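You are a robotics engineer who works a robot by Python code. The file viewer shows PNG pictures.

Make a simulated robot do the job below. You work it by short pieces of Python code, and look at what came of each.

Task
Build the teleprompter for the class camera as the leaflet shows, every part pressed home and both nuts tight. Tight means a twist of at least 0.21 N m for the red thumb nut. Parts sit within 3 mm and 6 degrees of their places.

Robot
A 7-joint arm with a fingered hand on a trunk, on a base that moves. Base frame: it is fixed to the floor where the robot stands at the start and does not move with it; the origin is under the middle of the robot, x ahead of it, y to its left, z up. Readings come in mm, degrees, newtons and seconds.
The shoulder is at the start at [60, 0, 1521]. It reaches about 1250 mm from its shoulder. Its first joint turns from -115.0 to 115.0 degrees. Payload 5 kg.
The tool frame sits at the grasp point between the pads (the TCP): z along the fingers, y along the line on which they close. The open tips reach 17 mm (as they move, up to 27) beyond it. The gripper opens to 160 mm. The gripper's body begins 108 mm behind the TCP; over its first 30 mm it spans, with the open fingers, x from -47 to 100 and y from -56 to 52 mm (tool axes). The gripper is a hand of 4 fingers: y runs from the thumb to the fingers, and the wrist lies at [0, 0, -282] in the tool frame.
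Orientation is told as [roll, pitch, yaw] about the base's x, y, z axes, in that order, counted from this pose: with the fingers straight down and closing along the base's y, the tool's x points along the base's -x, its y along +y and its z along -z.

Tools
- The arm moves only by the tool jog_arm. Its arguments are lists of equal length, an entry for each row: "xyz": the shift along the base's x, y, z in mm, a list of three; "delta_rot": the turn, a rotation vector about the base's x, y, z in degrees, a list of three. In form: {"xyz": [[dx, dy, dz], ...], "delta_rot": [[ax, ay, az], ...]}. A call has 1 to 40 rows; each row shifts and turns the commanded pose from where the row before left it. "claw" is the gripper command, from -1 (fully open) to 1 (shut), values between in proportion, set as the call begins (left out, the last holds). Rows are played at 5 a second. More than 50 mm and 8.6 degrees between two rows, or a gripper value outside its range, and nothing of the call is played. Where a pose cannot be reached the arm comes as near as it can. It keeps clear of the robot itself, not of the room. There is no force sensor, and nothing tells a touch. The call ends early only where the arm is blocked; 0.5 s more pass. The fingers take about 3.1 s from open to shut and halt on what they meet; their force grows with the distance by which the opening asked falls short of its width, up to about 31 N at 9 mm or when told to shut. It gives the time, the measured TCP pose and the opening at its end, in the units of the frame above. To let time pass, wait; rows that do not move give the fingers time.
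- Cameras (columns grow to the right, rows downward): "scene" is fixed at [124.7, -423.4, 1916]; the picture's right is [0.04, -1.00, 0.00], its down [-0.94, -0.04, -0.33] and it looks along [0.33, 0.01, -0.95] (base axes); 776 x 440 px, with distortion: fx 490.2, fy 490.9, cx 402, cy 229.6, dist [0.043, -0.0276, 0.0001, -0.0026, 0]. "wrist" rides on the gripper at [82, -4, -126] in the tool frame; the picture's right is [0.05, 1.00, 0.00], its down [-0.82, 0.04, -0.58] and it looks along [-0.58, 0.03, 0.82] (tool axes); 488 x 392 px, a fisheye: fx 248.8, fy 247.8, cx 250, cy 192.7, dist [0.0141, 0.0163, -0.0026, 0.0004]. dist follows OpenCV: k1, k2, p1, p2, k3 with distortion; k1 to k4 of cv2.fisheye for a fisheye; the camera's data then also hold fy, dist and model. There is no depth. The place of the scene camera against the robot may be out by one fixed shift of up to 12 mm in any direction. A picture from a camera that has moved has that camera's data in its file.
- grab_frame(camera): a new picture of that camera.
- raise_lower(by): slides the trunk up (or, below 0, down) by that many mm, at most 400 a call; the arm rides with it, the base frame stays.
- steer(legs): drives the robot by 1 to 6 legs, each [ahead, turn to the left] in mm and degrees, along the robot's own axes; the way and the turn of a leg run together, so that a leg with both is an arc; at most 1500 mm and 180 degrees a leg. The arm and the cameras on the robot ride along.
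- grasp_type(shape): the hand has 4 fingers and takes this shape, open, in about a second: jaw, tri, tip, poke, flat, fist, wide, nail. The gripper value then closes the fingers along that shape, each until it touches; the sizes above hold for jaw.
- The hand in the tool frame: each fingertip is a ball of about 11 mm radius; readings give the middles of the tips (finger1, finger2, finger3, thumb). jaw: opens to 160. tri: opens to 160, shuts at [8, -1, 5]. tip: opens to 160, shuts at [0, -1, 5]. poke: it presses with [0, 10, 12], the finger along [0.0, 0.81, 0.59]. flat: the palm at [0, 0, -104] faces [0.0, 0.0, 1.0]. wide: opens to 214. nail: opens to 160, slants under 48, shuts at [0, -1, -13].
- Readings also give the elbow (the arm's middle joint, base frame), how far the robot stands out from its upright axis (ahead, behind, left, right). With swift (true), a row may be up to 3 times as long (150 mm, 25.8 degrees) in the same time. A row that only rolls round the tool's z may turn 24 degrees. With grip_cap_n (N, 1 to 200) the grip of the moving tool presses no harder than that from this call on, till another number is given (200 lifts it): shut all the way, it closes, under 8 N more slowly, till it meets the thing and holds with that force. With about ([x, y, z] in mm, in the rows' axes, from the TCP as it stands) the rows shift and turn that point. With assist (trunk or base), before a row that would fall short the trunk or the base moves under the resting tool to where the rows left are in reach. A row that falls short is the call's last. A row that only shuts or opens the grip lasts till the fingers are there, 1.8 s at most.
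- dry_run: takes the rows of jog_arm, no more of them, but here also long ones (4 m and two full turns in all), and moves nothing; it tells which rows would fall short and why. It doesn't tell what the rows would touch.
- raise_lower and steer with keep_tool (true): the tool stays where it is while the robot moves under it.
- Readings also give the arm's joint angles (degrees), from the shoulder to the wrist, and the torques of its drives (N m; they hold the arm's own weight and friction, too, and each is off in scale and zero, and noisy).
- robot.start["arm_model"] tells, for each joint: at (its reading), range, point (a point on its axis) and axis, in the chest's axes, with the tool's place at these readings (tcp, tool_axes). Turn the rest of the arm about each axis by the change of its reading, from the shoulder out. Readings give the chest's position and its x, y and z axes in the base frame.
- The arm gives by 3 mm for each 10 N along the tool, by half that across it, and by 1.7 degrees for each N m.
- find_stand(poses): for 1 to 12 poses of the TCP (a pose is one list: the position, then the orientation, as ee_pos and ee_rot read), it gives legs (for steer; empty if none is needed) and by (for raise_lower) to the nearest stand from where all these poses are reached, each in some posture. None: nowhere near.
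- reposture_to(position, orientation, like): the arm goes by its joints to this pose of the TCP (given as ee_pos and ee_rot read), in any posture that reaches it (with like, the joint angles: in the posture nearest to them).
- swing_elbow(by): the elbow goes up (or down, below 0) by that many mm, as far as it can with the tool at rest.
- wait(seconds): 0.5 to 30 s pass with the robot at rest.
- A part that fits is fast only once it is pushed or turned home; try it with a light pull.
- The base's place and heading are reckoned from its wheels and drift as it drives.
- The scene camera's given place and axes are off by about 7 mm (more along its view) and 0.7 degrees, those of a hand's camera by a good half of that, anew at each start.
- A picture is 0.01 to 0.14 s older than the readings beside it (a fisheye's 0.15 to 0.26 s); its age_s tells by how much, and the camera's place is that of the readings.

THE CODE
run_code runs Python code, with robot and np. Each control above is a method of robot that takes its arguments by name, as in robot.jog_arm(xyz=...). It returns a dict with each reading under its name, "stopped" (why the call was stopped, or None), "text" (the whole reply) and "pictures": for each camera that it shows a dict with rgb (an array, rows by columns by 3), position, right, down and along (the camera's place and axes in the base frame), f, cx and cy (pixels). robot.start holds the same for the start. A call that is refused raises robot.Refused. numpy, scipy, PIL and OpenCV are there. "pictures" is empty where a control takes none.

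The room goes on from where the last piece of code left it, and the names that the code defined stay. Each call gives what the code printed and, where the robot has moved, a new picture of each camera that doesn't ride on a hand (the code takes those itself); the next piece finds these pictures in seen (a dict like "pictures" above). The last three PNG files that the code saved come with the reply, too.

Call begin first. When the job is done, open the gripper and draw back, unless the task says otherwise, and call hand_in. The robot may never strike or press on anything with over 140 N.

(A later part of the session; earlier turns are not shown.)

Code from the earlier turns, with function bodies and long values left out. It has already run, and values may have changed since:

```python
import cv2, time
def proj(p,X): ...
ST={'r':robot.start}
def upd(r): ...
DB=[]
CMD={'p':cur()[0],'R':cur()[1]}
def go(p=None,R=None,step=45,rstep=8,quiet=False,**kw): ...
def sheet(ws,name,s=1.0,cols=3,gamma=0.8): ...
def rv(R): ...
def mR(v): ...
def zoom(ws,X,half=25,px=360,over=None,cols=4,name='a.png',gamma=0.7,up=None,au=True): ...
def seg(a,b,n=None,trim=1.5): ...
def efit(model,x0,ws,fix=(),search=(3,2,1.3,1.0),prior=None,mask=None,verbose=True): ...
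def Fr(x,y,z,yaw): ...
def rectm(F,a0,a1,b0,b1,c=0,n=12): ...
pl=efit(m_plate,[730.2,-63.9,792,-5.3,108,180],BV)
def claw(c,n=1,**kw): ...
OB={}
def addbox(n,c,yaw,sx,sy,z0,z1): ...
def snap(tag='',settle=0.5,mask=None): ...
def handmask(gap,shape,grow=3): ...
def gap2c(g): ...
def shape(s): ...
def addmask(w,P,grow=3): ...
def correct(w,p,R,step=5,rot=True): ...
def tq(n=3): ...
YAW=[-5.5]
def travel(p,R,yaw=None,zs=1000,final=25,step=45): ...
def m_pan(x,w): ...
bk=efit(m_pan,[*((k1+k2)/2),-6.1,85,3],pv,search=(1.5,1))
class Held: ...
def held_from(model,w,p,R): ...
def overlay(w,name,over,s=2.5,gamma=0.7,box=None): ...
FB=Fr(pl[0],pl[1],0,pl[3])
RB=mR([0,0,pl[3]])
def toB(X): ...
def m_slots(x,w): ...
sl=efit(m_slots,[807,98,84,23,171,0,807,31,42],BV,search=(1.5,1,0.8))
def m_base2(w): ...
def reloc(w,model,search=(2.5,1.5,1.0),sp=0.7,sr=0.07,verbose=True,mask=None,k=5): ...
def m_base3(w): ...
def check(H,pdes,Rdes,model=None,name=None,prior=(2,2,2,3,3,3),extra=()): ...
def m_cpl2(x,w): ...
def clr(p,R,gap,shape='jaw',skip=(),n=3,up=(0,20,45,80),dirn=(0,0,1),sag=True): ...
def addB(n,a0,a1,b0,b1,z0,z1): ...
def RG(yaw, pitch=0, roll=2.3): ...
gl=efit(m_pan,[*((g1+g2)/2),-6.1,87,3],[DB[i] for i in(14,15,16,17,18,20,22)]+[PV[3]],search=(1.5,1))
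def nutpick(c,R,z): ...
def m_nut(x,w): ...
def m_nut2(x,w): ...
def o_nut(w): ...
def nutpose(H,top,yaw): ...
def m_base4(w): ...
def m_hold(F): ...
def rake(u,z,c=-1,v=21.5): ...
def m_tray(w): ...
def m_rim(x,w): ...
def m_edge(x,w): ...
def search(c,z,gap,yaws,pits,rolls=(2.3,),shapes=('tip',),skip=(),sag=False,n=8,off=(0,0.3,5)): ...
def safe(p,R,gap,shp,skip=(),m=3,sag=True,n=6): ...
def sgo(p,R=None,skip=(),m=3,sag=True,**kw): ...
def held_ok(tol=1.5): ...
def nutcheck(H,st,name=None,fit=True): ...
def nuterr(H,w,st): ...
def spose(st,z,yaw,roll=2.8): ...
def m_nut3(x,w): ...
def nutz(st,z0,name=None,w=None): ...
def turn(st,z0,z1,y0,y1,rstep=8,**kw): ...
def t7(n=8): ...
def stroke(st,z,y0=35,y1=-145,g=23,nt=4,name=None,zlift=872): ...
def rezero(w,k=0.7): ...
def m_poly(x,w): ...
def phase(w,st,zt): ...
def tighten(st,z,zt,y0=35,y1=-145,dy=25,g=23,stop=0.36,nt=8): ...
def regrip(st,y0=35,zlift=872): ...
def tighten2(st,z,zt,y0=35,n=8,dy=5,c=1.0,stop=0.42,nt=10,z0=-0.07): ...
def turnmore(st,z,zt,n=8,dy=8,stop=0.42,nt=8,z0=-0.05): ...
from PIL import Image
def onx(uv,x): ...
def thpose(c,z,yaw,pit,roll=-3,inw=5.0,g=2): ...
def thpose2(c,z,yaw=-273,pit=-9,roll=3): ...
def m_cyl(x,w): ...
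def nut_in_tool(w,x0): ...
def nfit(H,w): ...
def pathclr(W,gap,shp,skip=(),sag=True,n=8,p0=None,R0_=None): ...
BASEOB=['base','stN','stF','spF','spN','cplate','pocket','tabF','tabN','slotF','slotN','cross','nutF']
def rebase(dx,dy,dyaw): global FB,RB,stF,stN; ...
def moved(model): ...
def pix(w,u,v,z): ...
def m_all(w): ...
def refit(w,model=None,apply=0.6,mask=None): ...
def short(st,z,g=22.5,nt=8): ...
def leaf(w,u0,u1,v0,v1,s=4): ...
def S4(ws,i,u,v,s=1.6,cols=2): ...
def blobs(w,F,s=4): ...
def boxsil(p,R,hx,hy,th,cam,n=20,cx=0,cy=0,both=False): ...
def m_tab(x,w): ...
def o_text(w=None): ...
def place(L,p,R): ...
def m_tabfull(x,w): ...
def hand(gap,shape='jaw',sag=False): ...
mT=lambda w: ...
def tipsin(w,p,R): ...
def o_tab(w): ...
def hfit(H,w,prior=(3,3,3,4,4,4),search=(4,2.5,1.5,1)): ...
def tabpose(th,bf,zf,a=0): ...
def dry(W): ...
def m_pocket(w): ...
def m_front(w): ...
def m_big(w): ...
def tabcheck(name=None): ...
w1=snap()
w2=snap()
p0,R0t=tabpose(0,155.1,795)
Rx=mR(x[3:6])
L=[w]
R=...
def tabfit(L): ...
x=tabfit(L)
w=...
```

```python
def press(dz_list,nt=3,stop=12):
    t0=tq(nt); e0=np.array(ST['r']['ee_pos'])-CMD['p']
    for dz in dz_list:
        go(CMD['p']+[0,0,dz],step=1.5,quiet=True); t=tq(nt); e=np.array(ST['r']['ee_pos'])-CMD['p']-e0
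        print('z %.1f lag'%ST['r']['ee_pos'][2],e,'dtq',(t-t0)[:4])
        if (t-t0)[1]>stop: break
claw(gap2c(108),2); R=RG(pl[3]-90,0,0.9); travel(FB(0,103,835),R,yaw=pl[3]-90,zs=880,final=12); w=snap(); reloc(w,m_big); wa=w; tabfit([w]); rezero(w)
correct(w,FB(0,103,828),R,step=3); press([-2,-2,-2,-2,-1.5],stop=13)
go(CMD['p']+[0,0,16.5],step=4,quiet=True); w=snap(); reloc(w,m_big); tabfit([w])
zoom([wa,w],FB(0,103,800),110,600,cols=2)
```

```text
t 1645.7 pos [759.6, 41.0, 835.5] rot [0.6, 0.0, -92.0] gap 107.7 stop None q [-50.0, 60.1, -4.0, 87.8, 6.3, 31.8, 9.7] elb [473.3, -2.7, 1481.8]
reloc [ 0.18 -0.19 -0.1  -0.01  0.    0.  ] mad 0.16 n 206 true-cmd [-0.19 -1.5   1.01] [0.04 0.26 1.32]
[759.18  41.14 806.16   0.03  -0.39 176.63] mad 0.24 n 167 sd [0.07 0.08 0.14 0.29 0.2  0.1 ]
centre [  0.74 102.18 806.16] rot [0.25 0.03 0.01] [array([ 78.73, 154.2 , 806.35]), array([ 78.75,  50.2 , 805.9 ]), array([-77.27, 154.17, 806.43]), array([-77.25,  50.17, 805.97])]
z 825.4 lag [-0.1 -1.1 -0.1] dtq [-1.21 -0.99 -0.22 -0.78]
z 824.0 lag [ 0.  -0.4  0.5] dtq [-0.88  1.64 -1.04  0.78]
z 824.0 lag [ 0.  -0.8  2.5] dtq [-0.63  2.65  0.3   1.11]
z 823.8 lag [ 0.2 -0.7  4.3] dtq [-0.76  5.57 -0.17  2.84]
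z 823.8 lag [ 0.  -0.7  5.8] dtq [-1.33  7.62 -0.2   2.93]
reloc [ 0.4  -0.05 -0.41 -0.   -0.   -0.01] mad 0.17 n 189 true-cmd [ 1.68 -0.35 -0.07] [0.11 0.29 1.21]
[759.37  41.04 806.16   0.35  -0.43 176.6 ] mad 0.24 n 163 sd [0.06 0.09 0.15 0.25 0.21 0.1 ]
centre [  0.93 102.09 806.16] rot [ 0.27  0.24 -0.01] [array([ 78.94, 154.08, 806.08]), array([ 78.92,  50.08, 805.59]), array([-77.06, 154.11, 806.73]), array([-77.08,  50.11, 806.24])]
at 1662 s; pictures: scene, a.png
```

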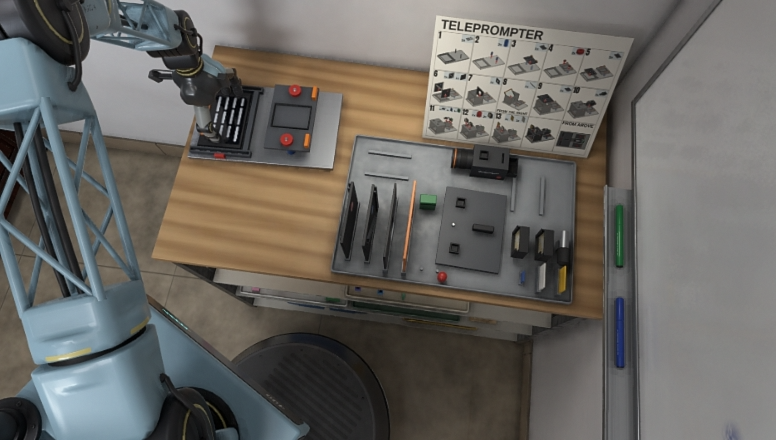

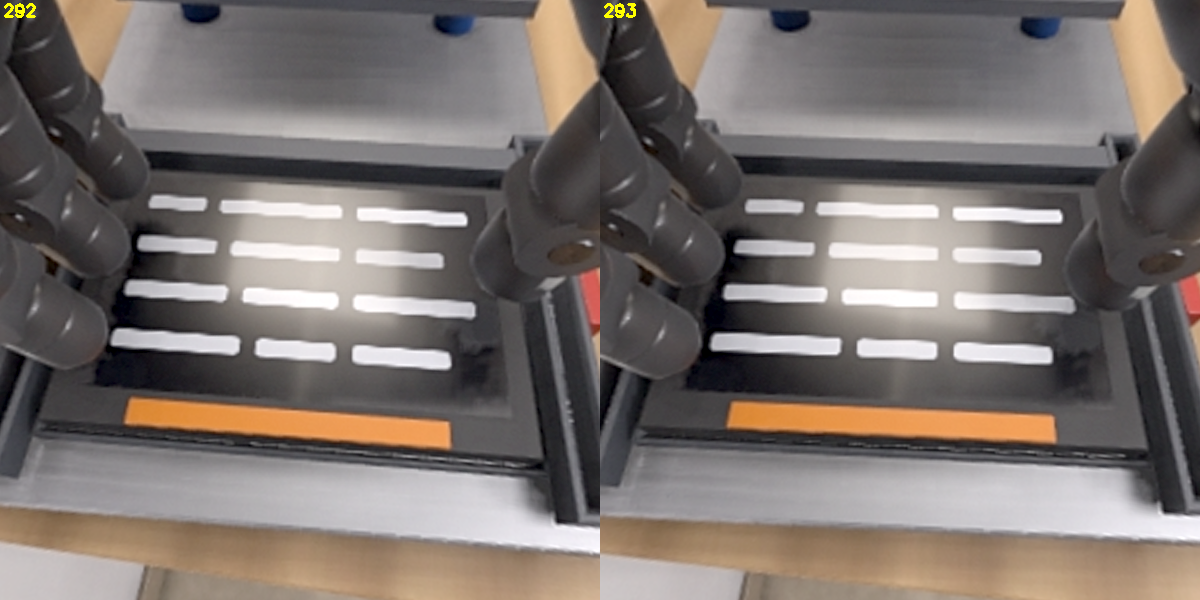

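```python
correct(w,FB(0,103,826),R,step=3); press([-3,-3,-3,-3],stop=15)
go(CMD['p']+[0,0,21],step=4,quiet=True); w=snap(); reloc(w,m_big); tabfit([w])
addB('tabletB',-78,78,51,155,795,807); BASEOB.append('tabletB'); addB('cross',-84,84,30.5,42.4,795,806)
claw(-1,2); go(CMD['p']+[0,0,80],step=25,quiet=True)
print(gl,bk)
for k in ['blue','red','bluerail','redrail','khold','back']: print(k,OB[k][0],OB[k][2])
PS=[]
for p,yaw,pit in [((470,-255,985),-96.2,-12),((470,-320,985),-96.2,0),((490,-320,985),-186.2,0),((470,-350,985),-276.2,0),((450,-320,985),-6.2,0)]:
    R=RG(yaw,pit,0); print(clr(p,R,160,'jaw',sag=False)); travel(p,R,yaw=yaw,zs=985); w=snap(); PS.append(w)
sheet(PS,'a.png',s=1.2,cols=3,gamma=0.6)
```

```text
z 824.8 lag [-0.2  1.7  0.9] dtq [ 0.41  0.34 -0.68 -0.03]
z 823.8 lag [-0.1  1.3  2.9] dtq [-0.31  4.6   0.13  0.75]
z 823.7 lag [0.4 1.4 5.8] dtq [-0.56  9.12 -0.41  4.17]
z 823.8 lag [0.  1.4 8.9] dtq [ 0.19 12.61  0.94  5.15]
reloc [-0.07  0.51 -0.22 -0.01 -0.   -0.01] mad 0.21 n 214 true-cmd [ 1.08 -0.33  0.56] [0.13 0.24 1.19]
[758.94  41.16 805.91  -0.06  -0.26 176.84] mad 0.23 n 162 sd [0.06 0.09 0.14 0.24 0.21 0.09]
centre [  0.5  102.19 805.91] rot [ 0.17 -0.03  0.23] [array([ 78.29, 154.5 , 806.12]), array([ 78.7,  50.5, 805.8]), array([-77.71, 153.89, 806.02]), array([-77.3 ,  49.89, 805.71])]
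[ 460.7  -426.56  935.03   -6.31   87.29    2.39] [ 464.47 -383.66  910.68   -6.22   84.35    2.47]
blue [ 470.72 -338.24  855.  ] [69.38  3.5  70.  ]
red [ 475.43 -293.02  855.  ] [69.14  3.5  70.  ]
bluerail [ 469.92 -345.24  852.5 ] [69.38  4.   67.5 ]
redrail [ 476.23 -286.02  852.5 ] [69.14  4.   67.5 ]
khold [ 465.21 -384.    801.5 ] [88.8  5.5 16.5]
back [ 464.47 -383.66  848.  ] [84.35  3.   63.  ]
[(50.6, 'red'), (54.3, 'redrail'), (67.3, 'blue')]
t 1681.3 pos [472.7, -255.4, 988.9] rot [-0.3, -11.5, -94.8] gap 160.1 stop None q [-42.1, 29.6, -20.0, 134.8, -6.2, 16.4, 0.5] elb [319.6, -94.1, 1687.0]
[(46.1, 'red'), (46.6, 'blue'), (50.8, 'bluerail')]
t 1684.5 pos [471.4, -320.2, 986.8] rot [-0.2, 0.2, -95.0] gap 160.1 stop None q [-17.1, 29.7, -8.2, 130.4, 11.6, 20.8, -30.9] elb [307.0, -211.2, 1685.9]
[(35.9, 'glass'), (60.2, 'back'), (71.0, 'redrail')]
t 1688.1 pos [492.7, -320.8, 984.5] rot [-0.3, 0.5, 175.0] gap 160.1 stop None q [-36.5, 34.4, -30.1, 128.2, 40.4, 26.6, 33.7] elb [350.5, -129.0, 1664.7]
[(47.3, 'blue'), (51.4, 'bluerail'), (51.5, 'red')]
t 1691.7 pos [471.9, -350.1, 983.9] rot [-0.2, 0.1, 84.9] gap 160.1 stop None q [-48.3, 42.1, -49.7, 129.0, 59.5, 36.3, 103.5] elb [387.6, -66.2, 1622.7]
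[(35.0, 'glass'), (63.3, 'back'), (66.0, 'redrail')]
t 1700.0 pos [449.6, -322.3, 985.9] rot [-0.2, 0.4, -4.8] gap 160.1 stop None q [2.5, 29.1, 12.7, 133.1, -19.5, 19.7, -93.1] elb [263.9, -277.5, 1690.0]
at 1701 s; pictures: scene, a.png
```

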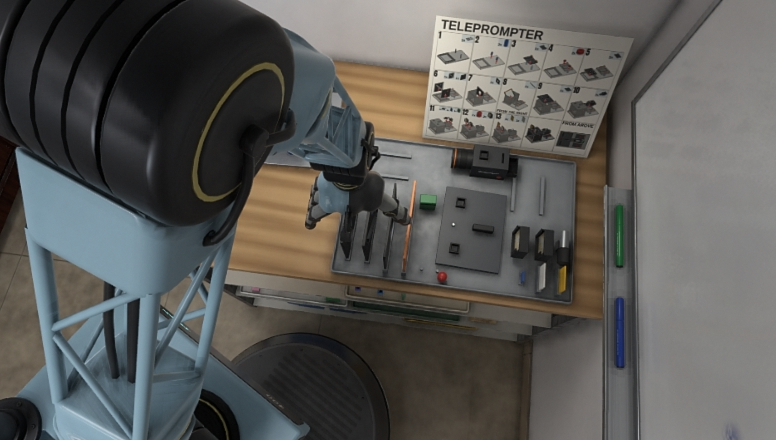

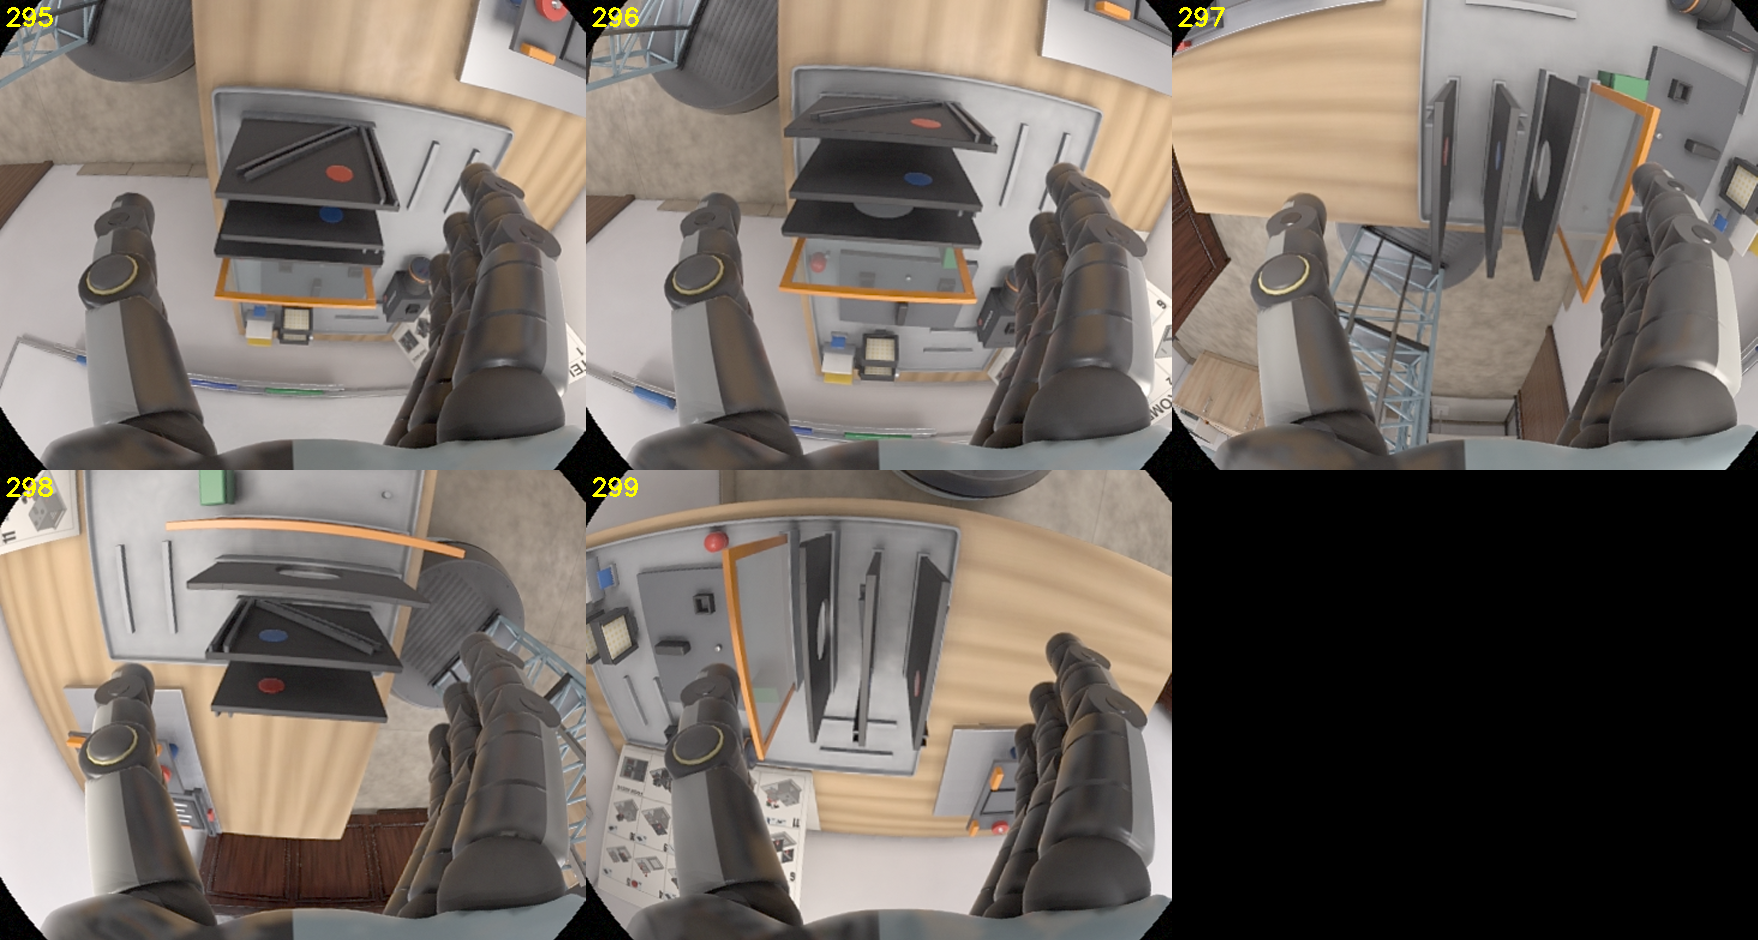

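```python
for w in PS: reloc(w,m_tray)
def m_top(x,w): return rectm(Fr(*x[:4]),-x[4],x[4],-x[5],x[5],n=16)
def m_wall(x,w):
    p=np.array(x[:3]); R=mR([0,0,x[3]])@mR([x[6],0,0]); c=R.T@(w['position']-p); F=lambda a,b,z:p+R@np.array([a,b,z]); hx,hy=x[4],x[5]
    L=[seg(F(-hx,-hy,0),F(hx-14,-hy,0),16),seg(F(-hx,hy,0),F(hx-14,hy,0),16),seg(F(-hx,-hy+1,0),F(-hx,hy-1,0),3),seg(F(hx,-hy+1,0),F(hx,hy-1,0),3)]
    s=np.sign(c[1]); b=-s*hy if c[0]<-hx else s*hy
    L.append(seg(F(-hx,b,-2),F(-hx,b,-100),14))
    return L
rd=efit(m_wall,[475.4,-293,924.5,-6.4,69.2,2.5,0],PS,search=(3,2,1.3,1)); bl=efit(m_wall,[470.7,-338.2,924,-6.2,69.2,2.5,0],PS,search=(3,2,1.3,1))
def face(w,p,R,y,a0,a1,z0,z1,s=4.5,flip=False,g=0.5):
    A,Z=np.meshgrid(np.arange(a0,a1,1/s),np.arange(z1,z0,-1/s)); X=p+A[...,None]*R[:,0]+y*R[:,1]+Z[...,None]*R[:,2]
    uv=proj(w,X.reshape(-1,3)).reshape(A.shape+(2,)).astype(np.float32); im=cv2.remap(w['rgb'],uv[...,0],uv[...,1],cv2.INTER_CUBIC)
    im=np.ascontiguousarray((255*np.clip(im/150.,0,1)**g).astype(np.uint8))
    for a in np.arange(np.ceil(a0/10)*10,a1,10): x=int((a-a0)*s); cv2.line(im,(x,0),(x,10),(255,0,0),1); cv2.putText(im,'%d'%a,(x-10,22),0,0.35,(255,0,0),1)
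    for z in np.arange(np.ceil(z0/10)*10,z1,10): y_=int((z1-z)*s); cv2.line(im,(0,y_),(12,y_),(255,0,0),1); cv2.putText(im,'%d'%z,(13,y_+4),0,0.35,(255,0,0),1)
    return im
Image.fromarray(np.hstack([face(PS[0],rd[:3],mR([0,0,rd[3]]),2.5,-85,85,-150,12),face(PS[3],bl[:3],mR([0,0,bl[3]]),-2.5,-85,85,-150,12)])).save('a.png')
zoom([PS[1],PS[2],PS[3],PS[4]],Fr(*rd[:4])(60,0,0),28,420,cols=4,name='b.png',over=[l[0] for l in m_wall(rd,PS[2])])
```

```text
reloc [-0.26  0.56  0.66 -0.01 -0.    0.01] mad 0.22 n 164 true-cmd [1.99 0.59 3.75] [0.45 0.35 1.26]
reloc [ 0.4   0.39 -0.22 -0.01  0.    0.01] mad 0.15 n 146 true-cmd [1.77 0.21 0.84] [0.19 0.26 1.14]
reloc [0.21 0.59 0.93 0.   0.   0.  ] mad 0.12 n 96 true-cmd [2.48 0.96 0.22] [ 0.26 -0.46  1.26]
reloc [ 1.17 -0.5   0.41 -0.    0.    0.01] mad 0.21 n 145 true-cmd [ 2.95  0.7  -0.03] [-0.12 -0.18  1.16]
reloc [ 0.35 -0.51 -0.05  0.    0.    0.01] mad 0.11 n 129 true-cmd [ 0.02 -1.77  0.19] [-0.14  0.42  1.33]
[ 475.39 -292.18  925.28   -6.41   69.81    2.9     0.12] mad 0.25 n 251 sd [0.07 0.05 0.11 0.07 0.08 0.05 0.13]
[ 470.33 -338.32  925.12   -6.4    69.63    2.95    0.32] mad 0.18 n 246 sd [0.1  0.04 0.08 0.05 0.1  0.04 0.11]
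at 1701 s; pictures: a.png, b.png
```

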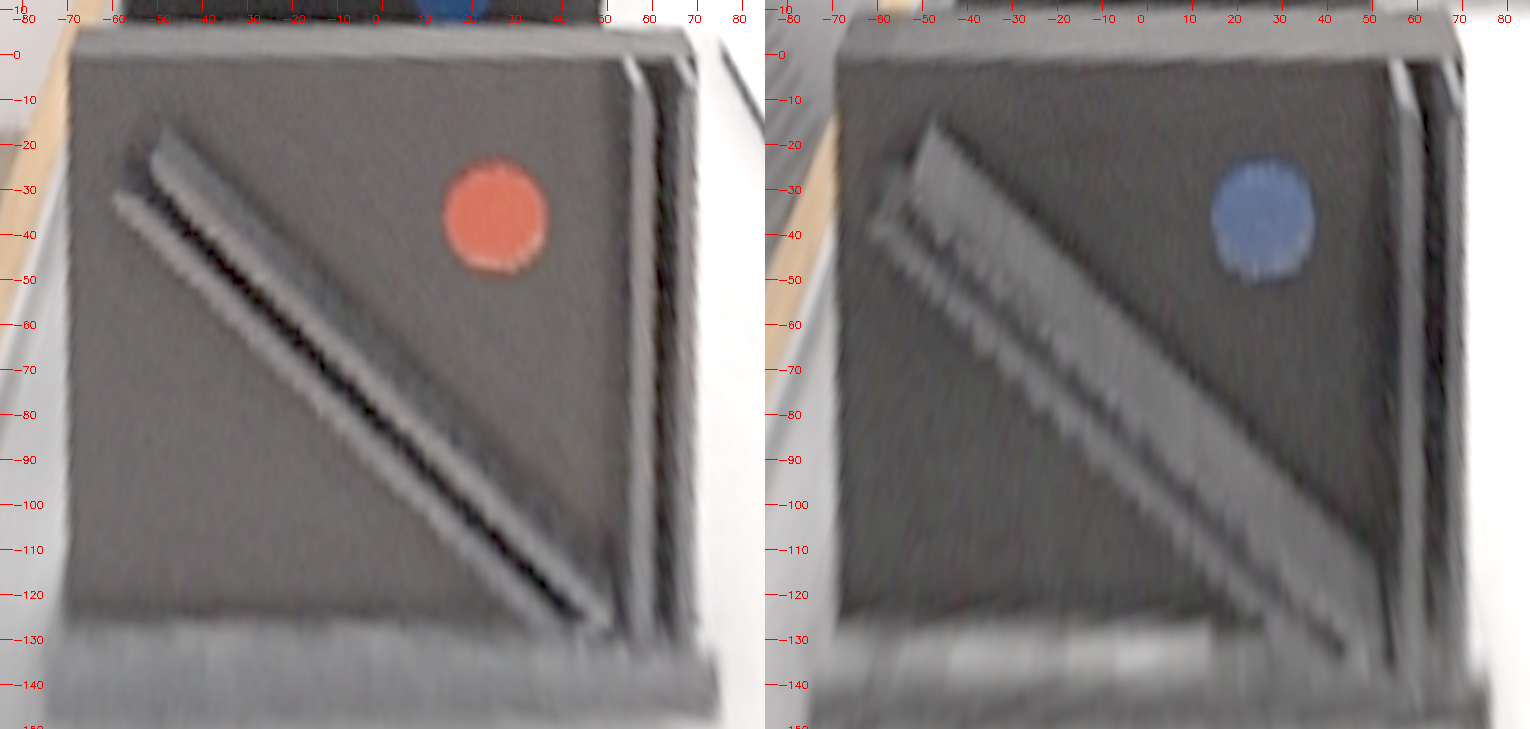

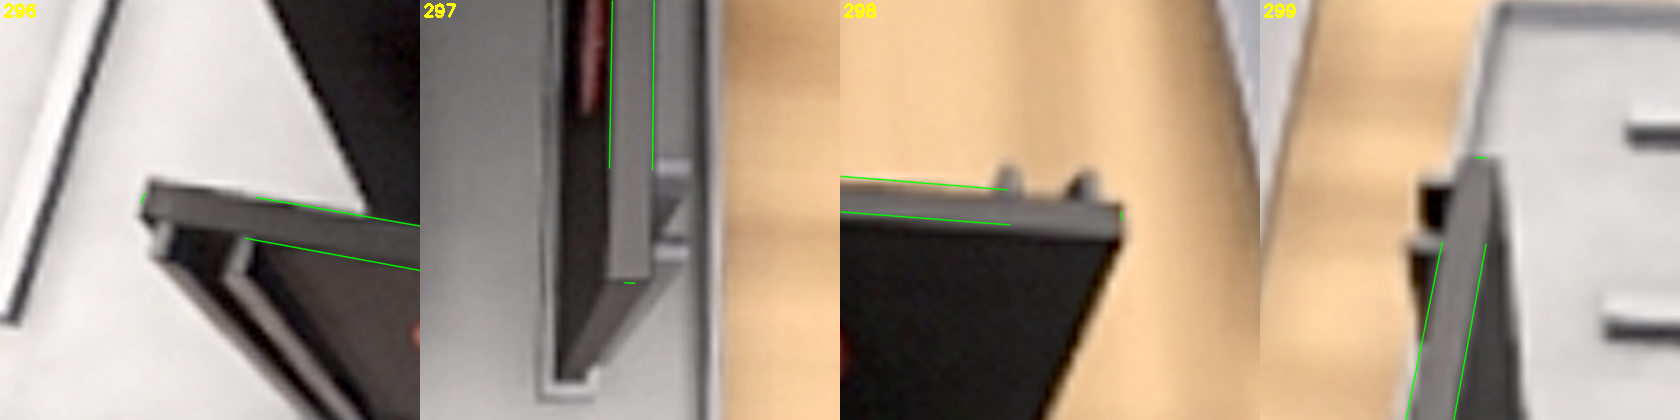

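```python
def addwall(nm,x,side):
    F=Fr(*x[:4]); addbox(nm,x[:2],x[3],140,6,785,x[2]); addbox(nm+'rail',F(60.5,side*5.5),x[3],14,5,800,x[2])
    R=mR([0,0,x[3]])@mR([0,45,0]); OB[nm+'slant']=(F(-4,side*5.5,-69),R,np.array([68,2.5,7.5]))
addwall('red',rd,1); addwall('blue',bl,-1)
def wallgrip(x,xo,depth,dyaw=-180,roll=4.2,pit=0):
    R=RG(x[3]+dyaw,pit,roll); return Fr(*x[:4])(xo,0,-depth)-R@[0,-0.3,5],R
for d in(9,12,15):
  for g in (16,22):
    print(d,g,clr(*wallgrip(rd,5,d),g,'jaw',n=4,sag=False,skip=('red',)),clr(*wallgrip(bl,5,d),g,'jaw',n=3,sag=False,skip=('blue','red','redrail','redslant')))
```

```text
9 16 [(3.4, 'blue'), (15.4, 'bluerail'), (17.5, 'redrail'), (18.7, 'redslant')] [(10.3, 'bluerail'), (11.5, 'back'), (11.9, 'blueslant')]
9 22 [(1.1, 'blue'), (14.0, 'bluerail'), (19.8, 'redrail'), (21.0, 'redslant')] [(9.1, 'back'), (12.0, 'bluerail'), (13.6, 'blueslant')]
12 16 [(1.8, 'blue'), (14.0, 'bluerail'), (17.3, 'redslant'), (17.5, 'redrail')] [(9.4, 'back'), (10.1, 'blueslant'), (10.3, 'bluerail')]
12 22 [(-0.6, 'blue'), (12.6, 'bluerail'), (19.7, 'redslant'), (19.8, 'redrail')] [(7.4, 'back'), (11.9, 'blueslant'), (12.0, 'bluerail')]
15 16 [(-0.4, 'blue'), (12.9, 'bluerail'), (16.0, 'redslant'), (17.5, 'redrail')] [(7.6, 'back'), (8.3, 'blueslant'), (10.3, 'bluerail')]
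15 22 [(-2.2, 'blue'), (11.4, 'bluerail'), (18.5, 'redslant'), (19.7, 'blueslant')] [(5.4, 'back'), (10.2, 'blueslant'), (12.0, 'bluerail')]
at 1701 s; pictures: none, as the robot has not moved
```

```python
pg,Rg=wallgrip(rd,5,11,roll=6.5); print(clr(pg,Rg,15,'jaw',n=4,sag=False,skip=('red',)))
claw(gap2c(15),2)
travel(pg+[0,0,45],Rg,yaw=rd[3]-180,zs=985,final=12)
mW=lambda w:m_wall(rd,w)+m_wall(bl,w)+m_pan(gl,w)+m_pan(bk,w)
w=snap(); reloc(w,mW,sp=1.2); correct(w,pg+[0,0,28],Rg,step=6); w=snap(); reloc(w,mW,sp=1.2)
print(tipsin(w,rd[:3],mR([0,0,rd[3]])))
overlay(w,'a.png',[l[0] for l in mW(w)],gamma=0.55)
```

```text
[(4.0, 'blue'), (15.9, 'bluerail'), (17.1, 'redrail'), (17.7, 'redslant')]
t 1710.2 pos [481.9, -296.8, 964.2] rot [6.6, 0.3, 174.8] gap 15.6 stop None q [-46.3, 36.9, -34.0, 132.0, 43.6, 19.5, 36.7] elb [363.9, -77.4, 1650.4]
reloc [-0.02  1.25 -0.14 -0.    0.   -0.  ] mad 0.13 n 98 true-cmd [ 0.59 -1.05  0.1 ] [-0.06 -0.33  1.28]
reloc [ 0.31  1.03 -0.28  0.    0.    0.  ] mad 0.13 n 98 true-cmd [ 0.46 -1.02 -0.  ] [-0.06 -0.27  1.38]
[[ 35.29 -18.42  17.96]
 [  4.79 -17.51  17.58]
 [-24.71 -17.95  18.66]
 [  3.92  19.85  16.04]]
at 1712 s; pictures: scene, a.png
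```

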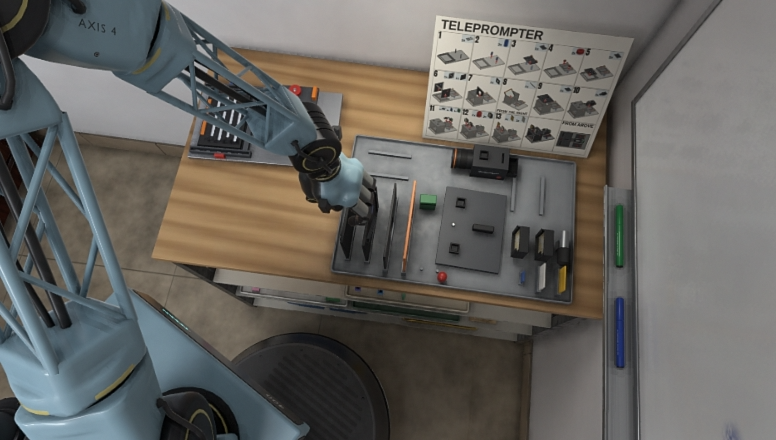

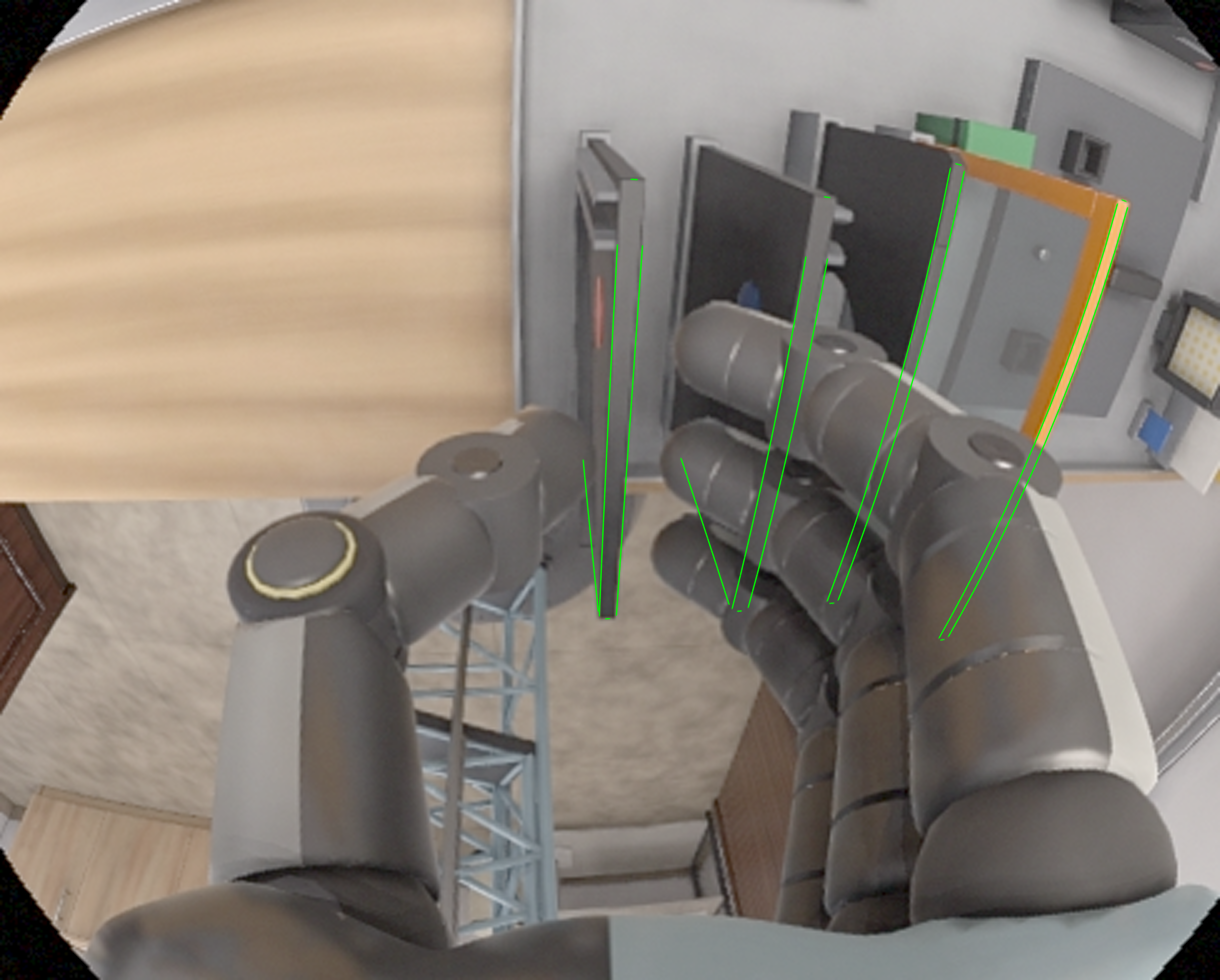

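```python
correct(w,pg,Rg,step=5); w=snap(); reloc(w,mW,sp=1.2); print(tipsin(w,rd[:3],mR([0,0,rd[3]])))
def mk_owall(hx=69.9,hy=2.95,h=140,full=True):
    def o(w):
        F=lambda a,b,z:np.array([a,b,z],float); c=w['position']
        L=[seg(F(-hx,-hy,0),F(hx-1,-hy,0),28),seg(F(-hx,hy,0),F(hx-1,hy,0),28),seg(F(-hx,-hy+1,0),F(-hx,hy-1,0),4),seg(F(hx,-hy+1,0),F(hx,hy-1,0),4)]
        hh=h if full else h-18
        L+=[seg(F(hx,-hy,-3),F(hx,-hy,-hh+2),24),seg(F(hx,hy,-3),F(hx,hy,-hh+2),24)]
        if full: L.append(seg(F(hx,-hy+1.2,-h),F(hx,hy-1.2,-h),4))
        return L
    return o
HW=held_from(mk_owall(full=False),w,rd[:3],mR([0,0,rd[3]])); HW.R0=HW.R.copy(); w0=w
claw(1,2); upd(robot.wait(seconds=0.6)); w=snap(); w['mask']=handmask(w['gap'],'jaw',0); hfit(HW,w,prior=(1,2,1,2,1,2),search=(3,2,1.2))
overlay(w,'a.png',HW.over(w),gamma=0.55,s=3,box=(130,20,400,280))
```

```text
reloc [ 0.4   0.39  0.57 -0.   -0.   -0.01] mad 0.15 n 102 true-cmd [ 0.61 -0.64  0.94] [ 0.   -0.14  1.53]
[[ 35.55 -18.03  -9.04]
 [  5.05 -17.14  -9.38]
 [-24.45 -17.6   -8.26]
 [  4.15  20.22 -10.89]]
t 1716.8 gap 3.1 H.p [-5.96  0.2  -4.42] H.rot [-0.69 -0.27  0.22] tips in part [ 36.05 -10.21  -9.95   6.04  -9.73  -9.17 -22.75 -10.43  -9.27   5.18  14.13  -8.77]
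at 1717 s; pictures: scene, a.png
```

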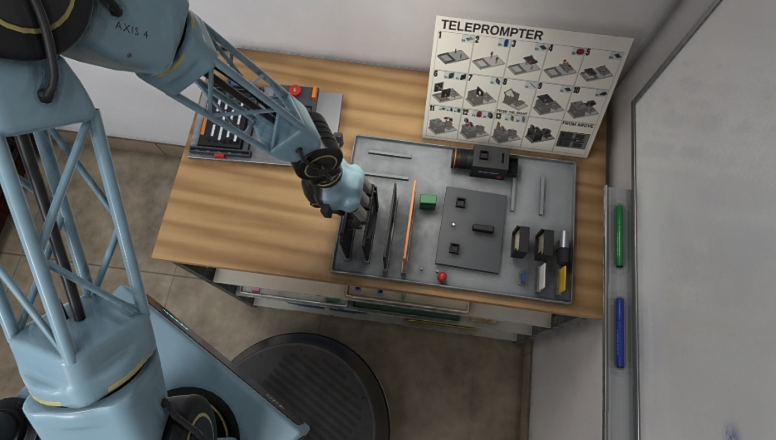

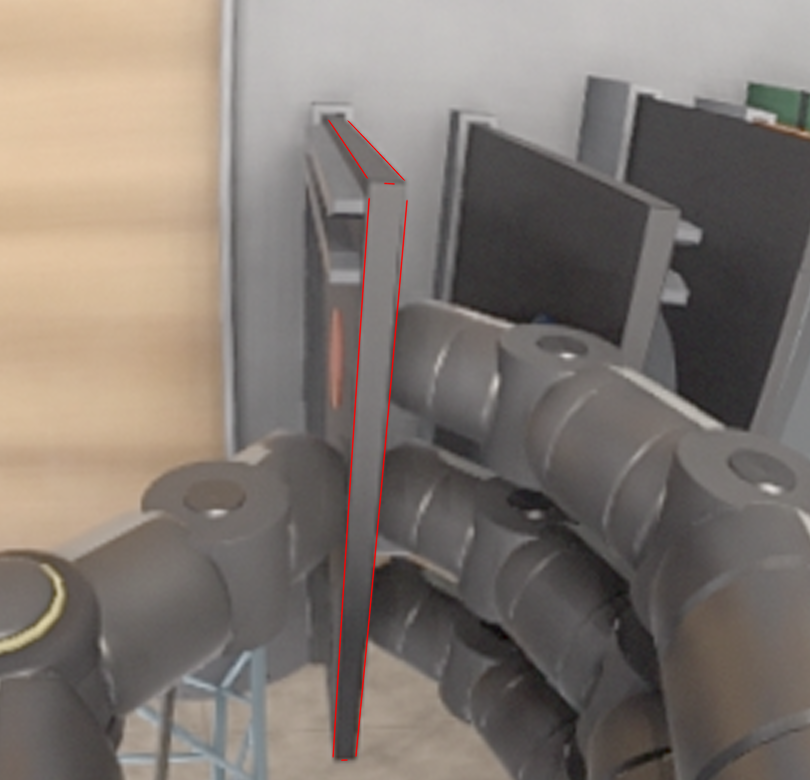

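```python
t0=tq(2); go(CMD['p']+[0,0,10],step=2.5,quiet=True); w=snap(); w['mask']=handmask(w['gap'],'jaw',0); hfit(HW,w,prior=(1,2,1,2,1,2),search=(3,2,1.2)); print(tq(2)-t0,w['tp']-w['cmd_p'])
go(CMD['p']+[0,0,30],step=6,quiet=True); go(CMD['p']+[8,70,5],step=15,quiet=True)
HW.model=mk_owall(); w=snap(); w['mask']=handmask(w['gap'],'jaw',0); hfit(HW,w,prior=(1,2,1,3,1,2),search=(6,4,2,1.2))
for k in('red','redrail','redslant'): OB.pop(k,None)
p,R=HW.world(w); print('world rot',rv(R@mR([0,0,rd[3]]).T))
overlay(w,'a.png',HW.over(w),gamma=0.55,s=3,box=(130,20,400,280))
```

```text
t 1719.4 gap 2.9 H.p [-5.9   0.25 -4.65] H.rot [-0.47 -0.2   0.26] tips in part [ 35.98 -10.21 -10.2    5.98  -9.74  -9.38 -22.82 -10.46  -9.44   5.1   14.11  -9.07]
[ 1.04  0.08  0.05 -1.61  0.   -0.05  0.07] [ 0.38 -2.39  0.08]
t 1723.8 gap 2.9 H.p [-5.79  0.31 -5.07] H.rot [0.28 0.25 0.33] tips in part [ 35.8  -10.31 -10.77   5.8   -9.84  -9.72 -23.   -10.58  -9.55   4.91  14.01  -9.71]
world rot [ 0.14 -0.3  -0.26]
at 1724 s; pictures: scene, a.png
```

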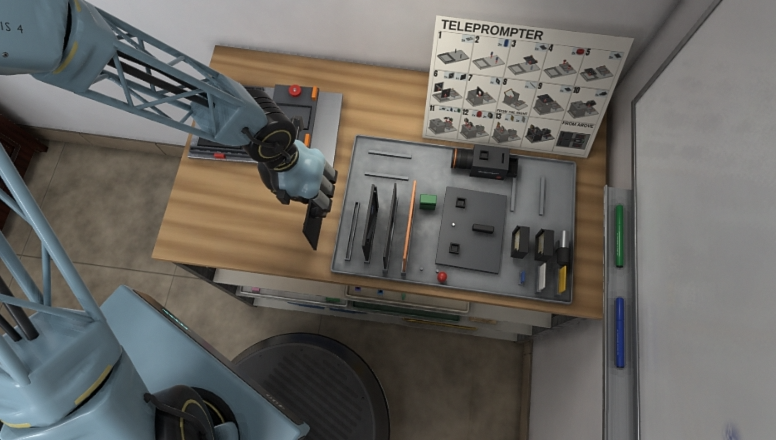

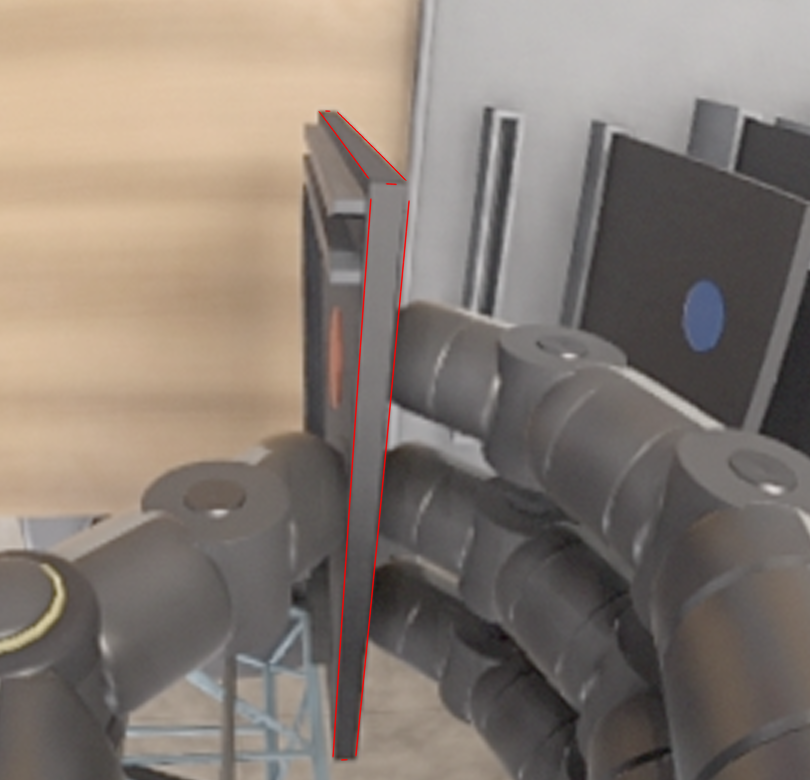

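```python
def wallpose(a,zb,b=97.6): return FB(a,b,zb+140),mR([0,0,pl[3]-90])
def m_tabB(w): return place(o_text(),FB(0.45,102.7,805.9),mR([0,0,pl[3]+180]))
def m_big2(w): return m_big(w)+m_tabB(w)
def wallcheck(H,a,name=None,model=None,box=None,hx=69.9,h=140,prior=(0.7,1,0.7,2,0.7,1)):
    w=snap(); mk=w['mask']; w['mask']=handmask(w['gap'],w['shape'],0); H.fit(w,prior=prior,search=(2.5,1.5,1),verbose=False); w['mask']=mk
    p,R=H.world(w); addmask(w,[p+R@[x,y,z] for x in(-hx,hx) for y in(-8,8) for z in(0,-h)],2); reloc(w,model or m_big2)
    p,R=H.world(w); print('H.p',H.p,'gap',w['gap'],'bottom ends',toB(p+R@[hx,0,-h]),toB(p+R@[-hx,0,-h]),'top',toB(p))
    if name: overlay(w,name,H.over(w)+[l[0] for l in (model or m_big2)(w)],gamma=0.55,s=3 if box else 2.5,box=box)
    return w
pe,Re=HW.toolpose(*wallpose(-91.1,822))
go(CMD['p']+[0,0,25],step=15,quiet=True)
go([560,-60,CMD['p'][2]],mR([0,0,-45])@CMD['R'],step=25,rstep=6,quiet=True); go(pe+[0,0,25],Re,step=25,rstep=6,quiet=True); YAW[0]=pl[3]-270
w=wallcheck(HW,-91.1); correct(w,*HW.toolpose(*wallpose(-91.1,822)),step=6); w=wallcheck(HW,-91.1,'a.png')
```

```text
reloc [-0.11  1.05 -0.13  0.01  0.   -0.01] mad 0.18 n 304 true-cmd [ 1.03 -1.58 -1.43] [-0.03 -0.07  1.23]
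H.p [-5.66  0.16 -5.69] gap 2.8 bottom ends [-89.01  25.97 846.22] [-93.13 165.71 846.13] top [-89.88  95.96 986.17]
reloc [ 0.45  0.45  0.37  0.    0.   -0.  ] mad 0.18 n 302 true-cmd [ 1.56 -0.32 -0.55] [-0.07 -0.06  1.39]
H.p [-5.55  0.13 -6.03] gap 2.8 bottom ends [-90.11  28.5  823.39] [-90.62 168.3  823.01] top [-90.59  98.79 963.2 ]
at 1731 s; pictures: scene, a.png
```

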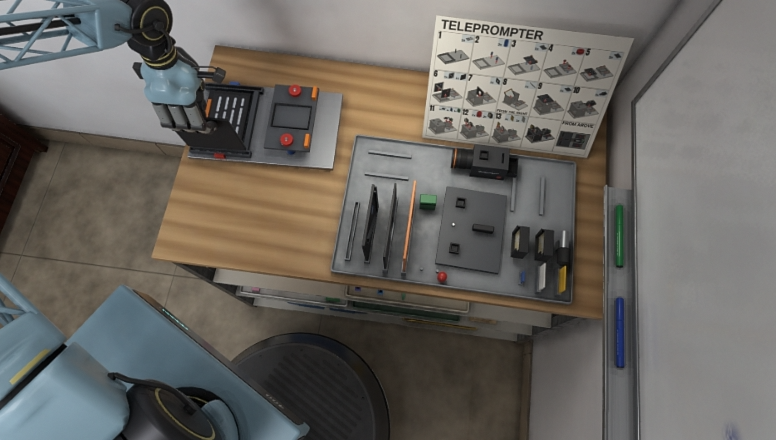

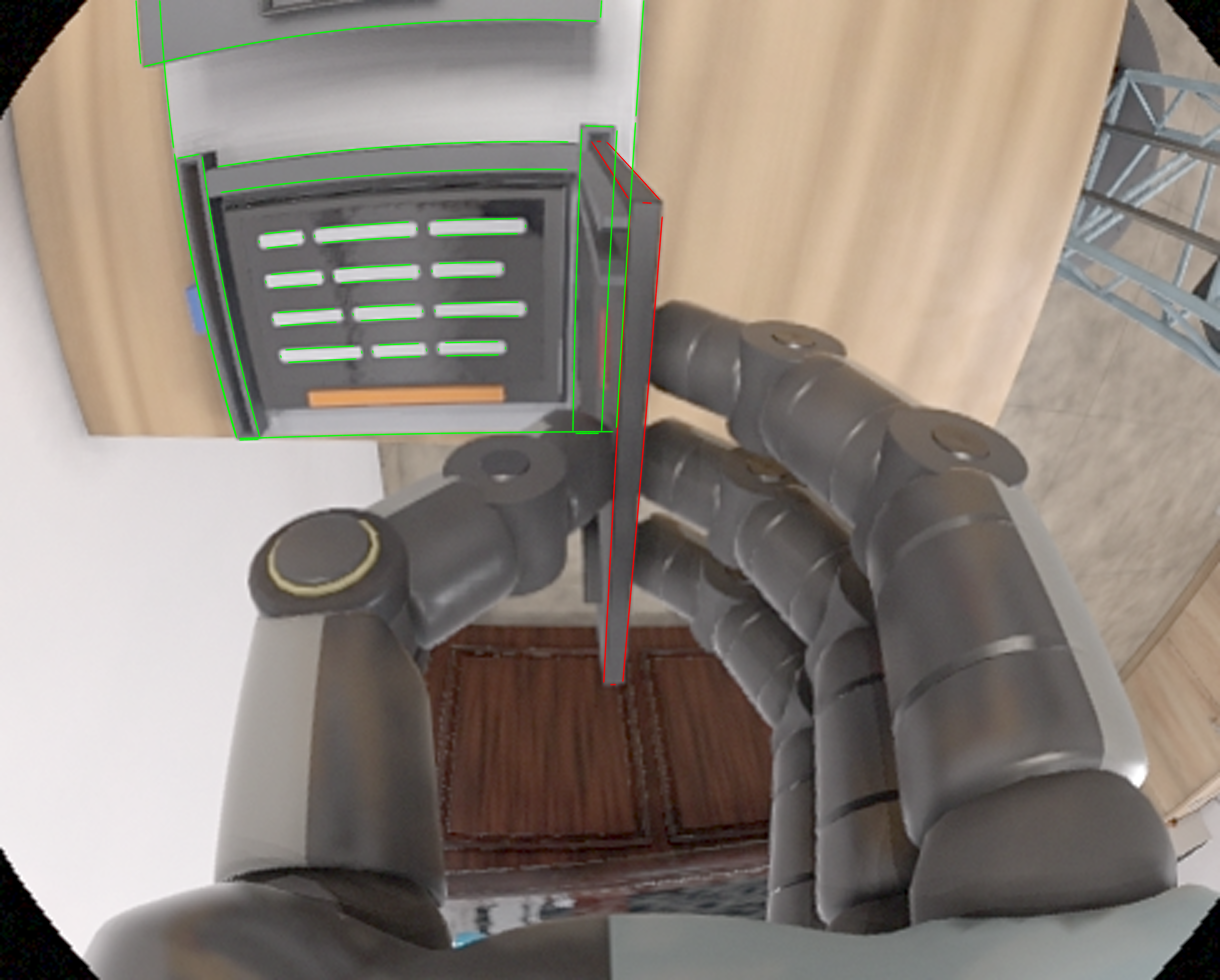

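```python
HW.p[2]=-4.6; HW.p[0]=-5.9; PRI=(0.3,1,0.05,2,0.5,1)
w=wallcheck(HW,-91.1,prior=PRI); correct(w,*HW.toolpose(*wallpose(-91.1,811.5)),step=3); w=wallcheck(HW,-91.1,prior=PRI)
zoom([w],FB(-91.1,30,808),22,600,over=HW.over(w)+[l[0] for l in m_slots(sl,w)],gamma=0.6)
```

```text
reloc [ 0.47  0.5   0.4   0.    0.   -0.  ] mad 0.16 n 298 true-cmd [ 1.58 -0.26 -0.42] [-0.07 -0.06  1.39]
H.p [-5.86  0.27 -4.6 ] gap 2.8 bottom ends [-89.94  28.69 822.21] [-90.02 168.49 821.65] top [-90.87  99.15 961.93]
reloc [-0.05  0.85  0.07  0.01  0.    0.  ] mad 0.15 n 293 true-cmd [ 1.14 -0.25 -0.46] [-0.32 -0.42  1.39]
H.p [-5.69  0.15 -4.6 ] gap 2.8 bottom ends [-89.94  25.45 812.49] [-90.55 165.23 810.4 ] top [-91.45  97.43 951.42]
at 1733 s; pictures: scene, a.png
```

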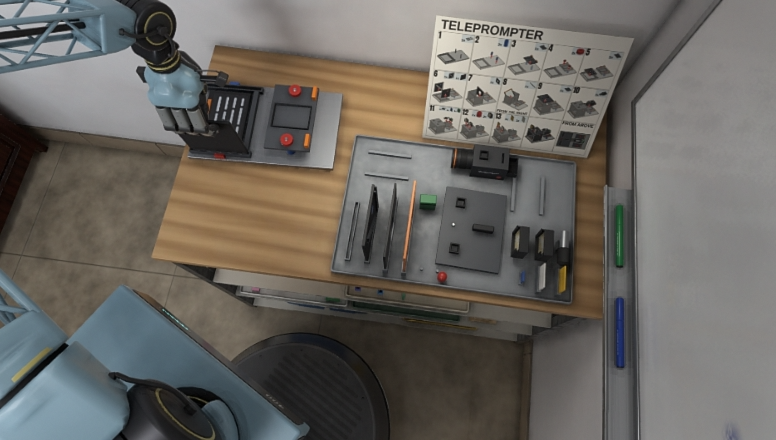

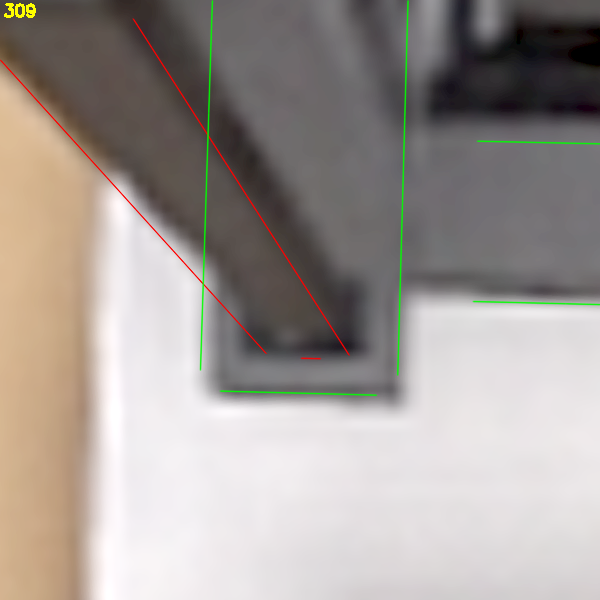

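```python
wf=[d for d in DB if d['id']==305][0]; print(wf['tp'])
HW.p=np.array([-5.9,0.3,-4.6]); HW.R=HW.R0.copy()
for i in range(2): HW.fit(wf,prior=(0.3,1,0.05,3,1,1),search=(3,1.5,1))
def wallrep(H,w,hx=69.9,h=140):
    p,R=H.world(w); print('bottom ends',toB(p+R@[hx,0,-h]),toB(p+R@[-hx,0,-h]),'top',toB(p))
wallrep(HW,w); wallrep(HW,DB[-2])
zoom([DB[-2],w],FB(-91.1,30,808),22,600,over=HW.over(w)+[l[0] for l in m_slots(sl,w)],gamma=0.6,cols=2)
zoom([wf],HW.world(wf)[0]+HW.world(wf)[1]@[70,0,-140],22,600,over=HW.over(wf),gamma=0.6,name='b.png')
```

```text
[ 487.77 -224.    966.12]
[-0.02  0.04 -0.01  0.02  0.04  0.32] mad 0.14 n 102 sd [0.06 0.05 0.06 0.15 0.14 0.05]
[-0.01 -0.01 -0.01 -0.04 -0.05  0.01] mad 0.11 n 101 sd [0.06 0.05 0.05 0.14 0.12 0.05]
bottom ends [-91.45  28.36 811.18] [-90.57 168.16 811.76] top [-91.64  97.68 951.47]
bottom ends [-90.72  29.92 821.67] [-89.93 169.71 822.26] top [-90.93  99.23 961.96]
at 1733 s; pictures: a.png, b.png
```

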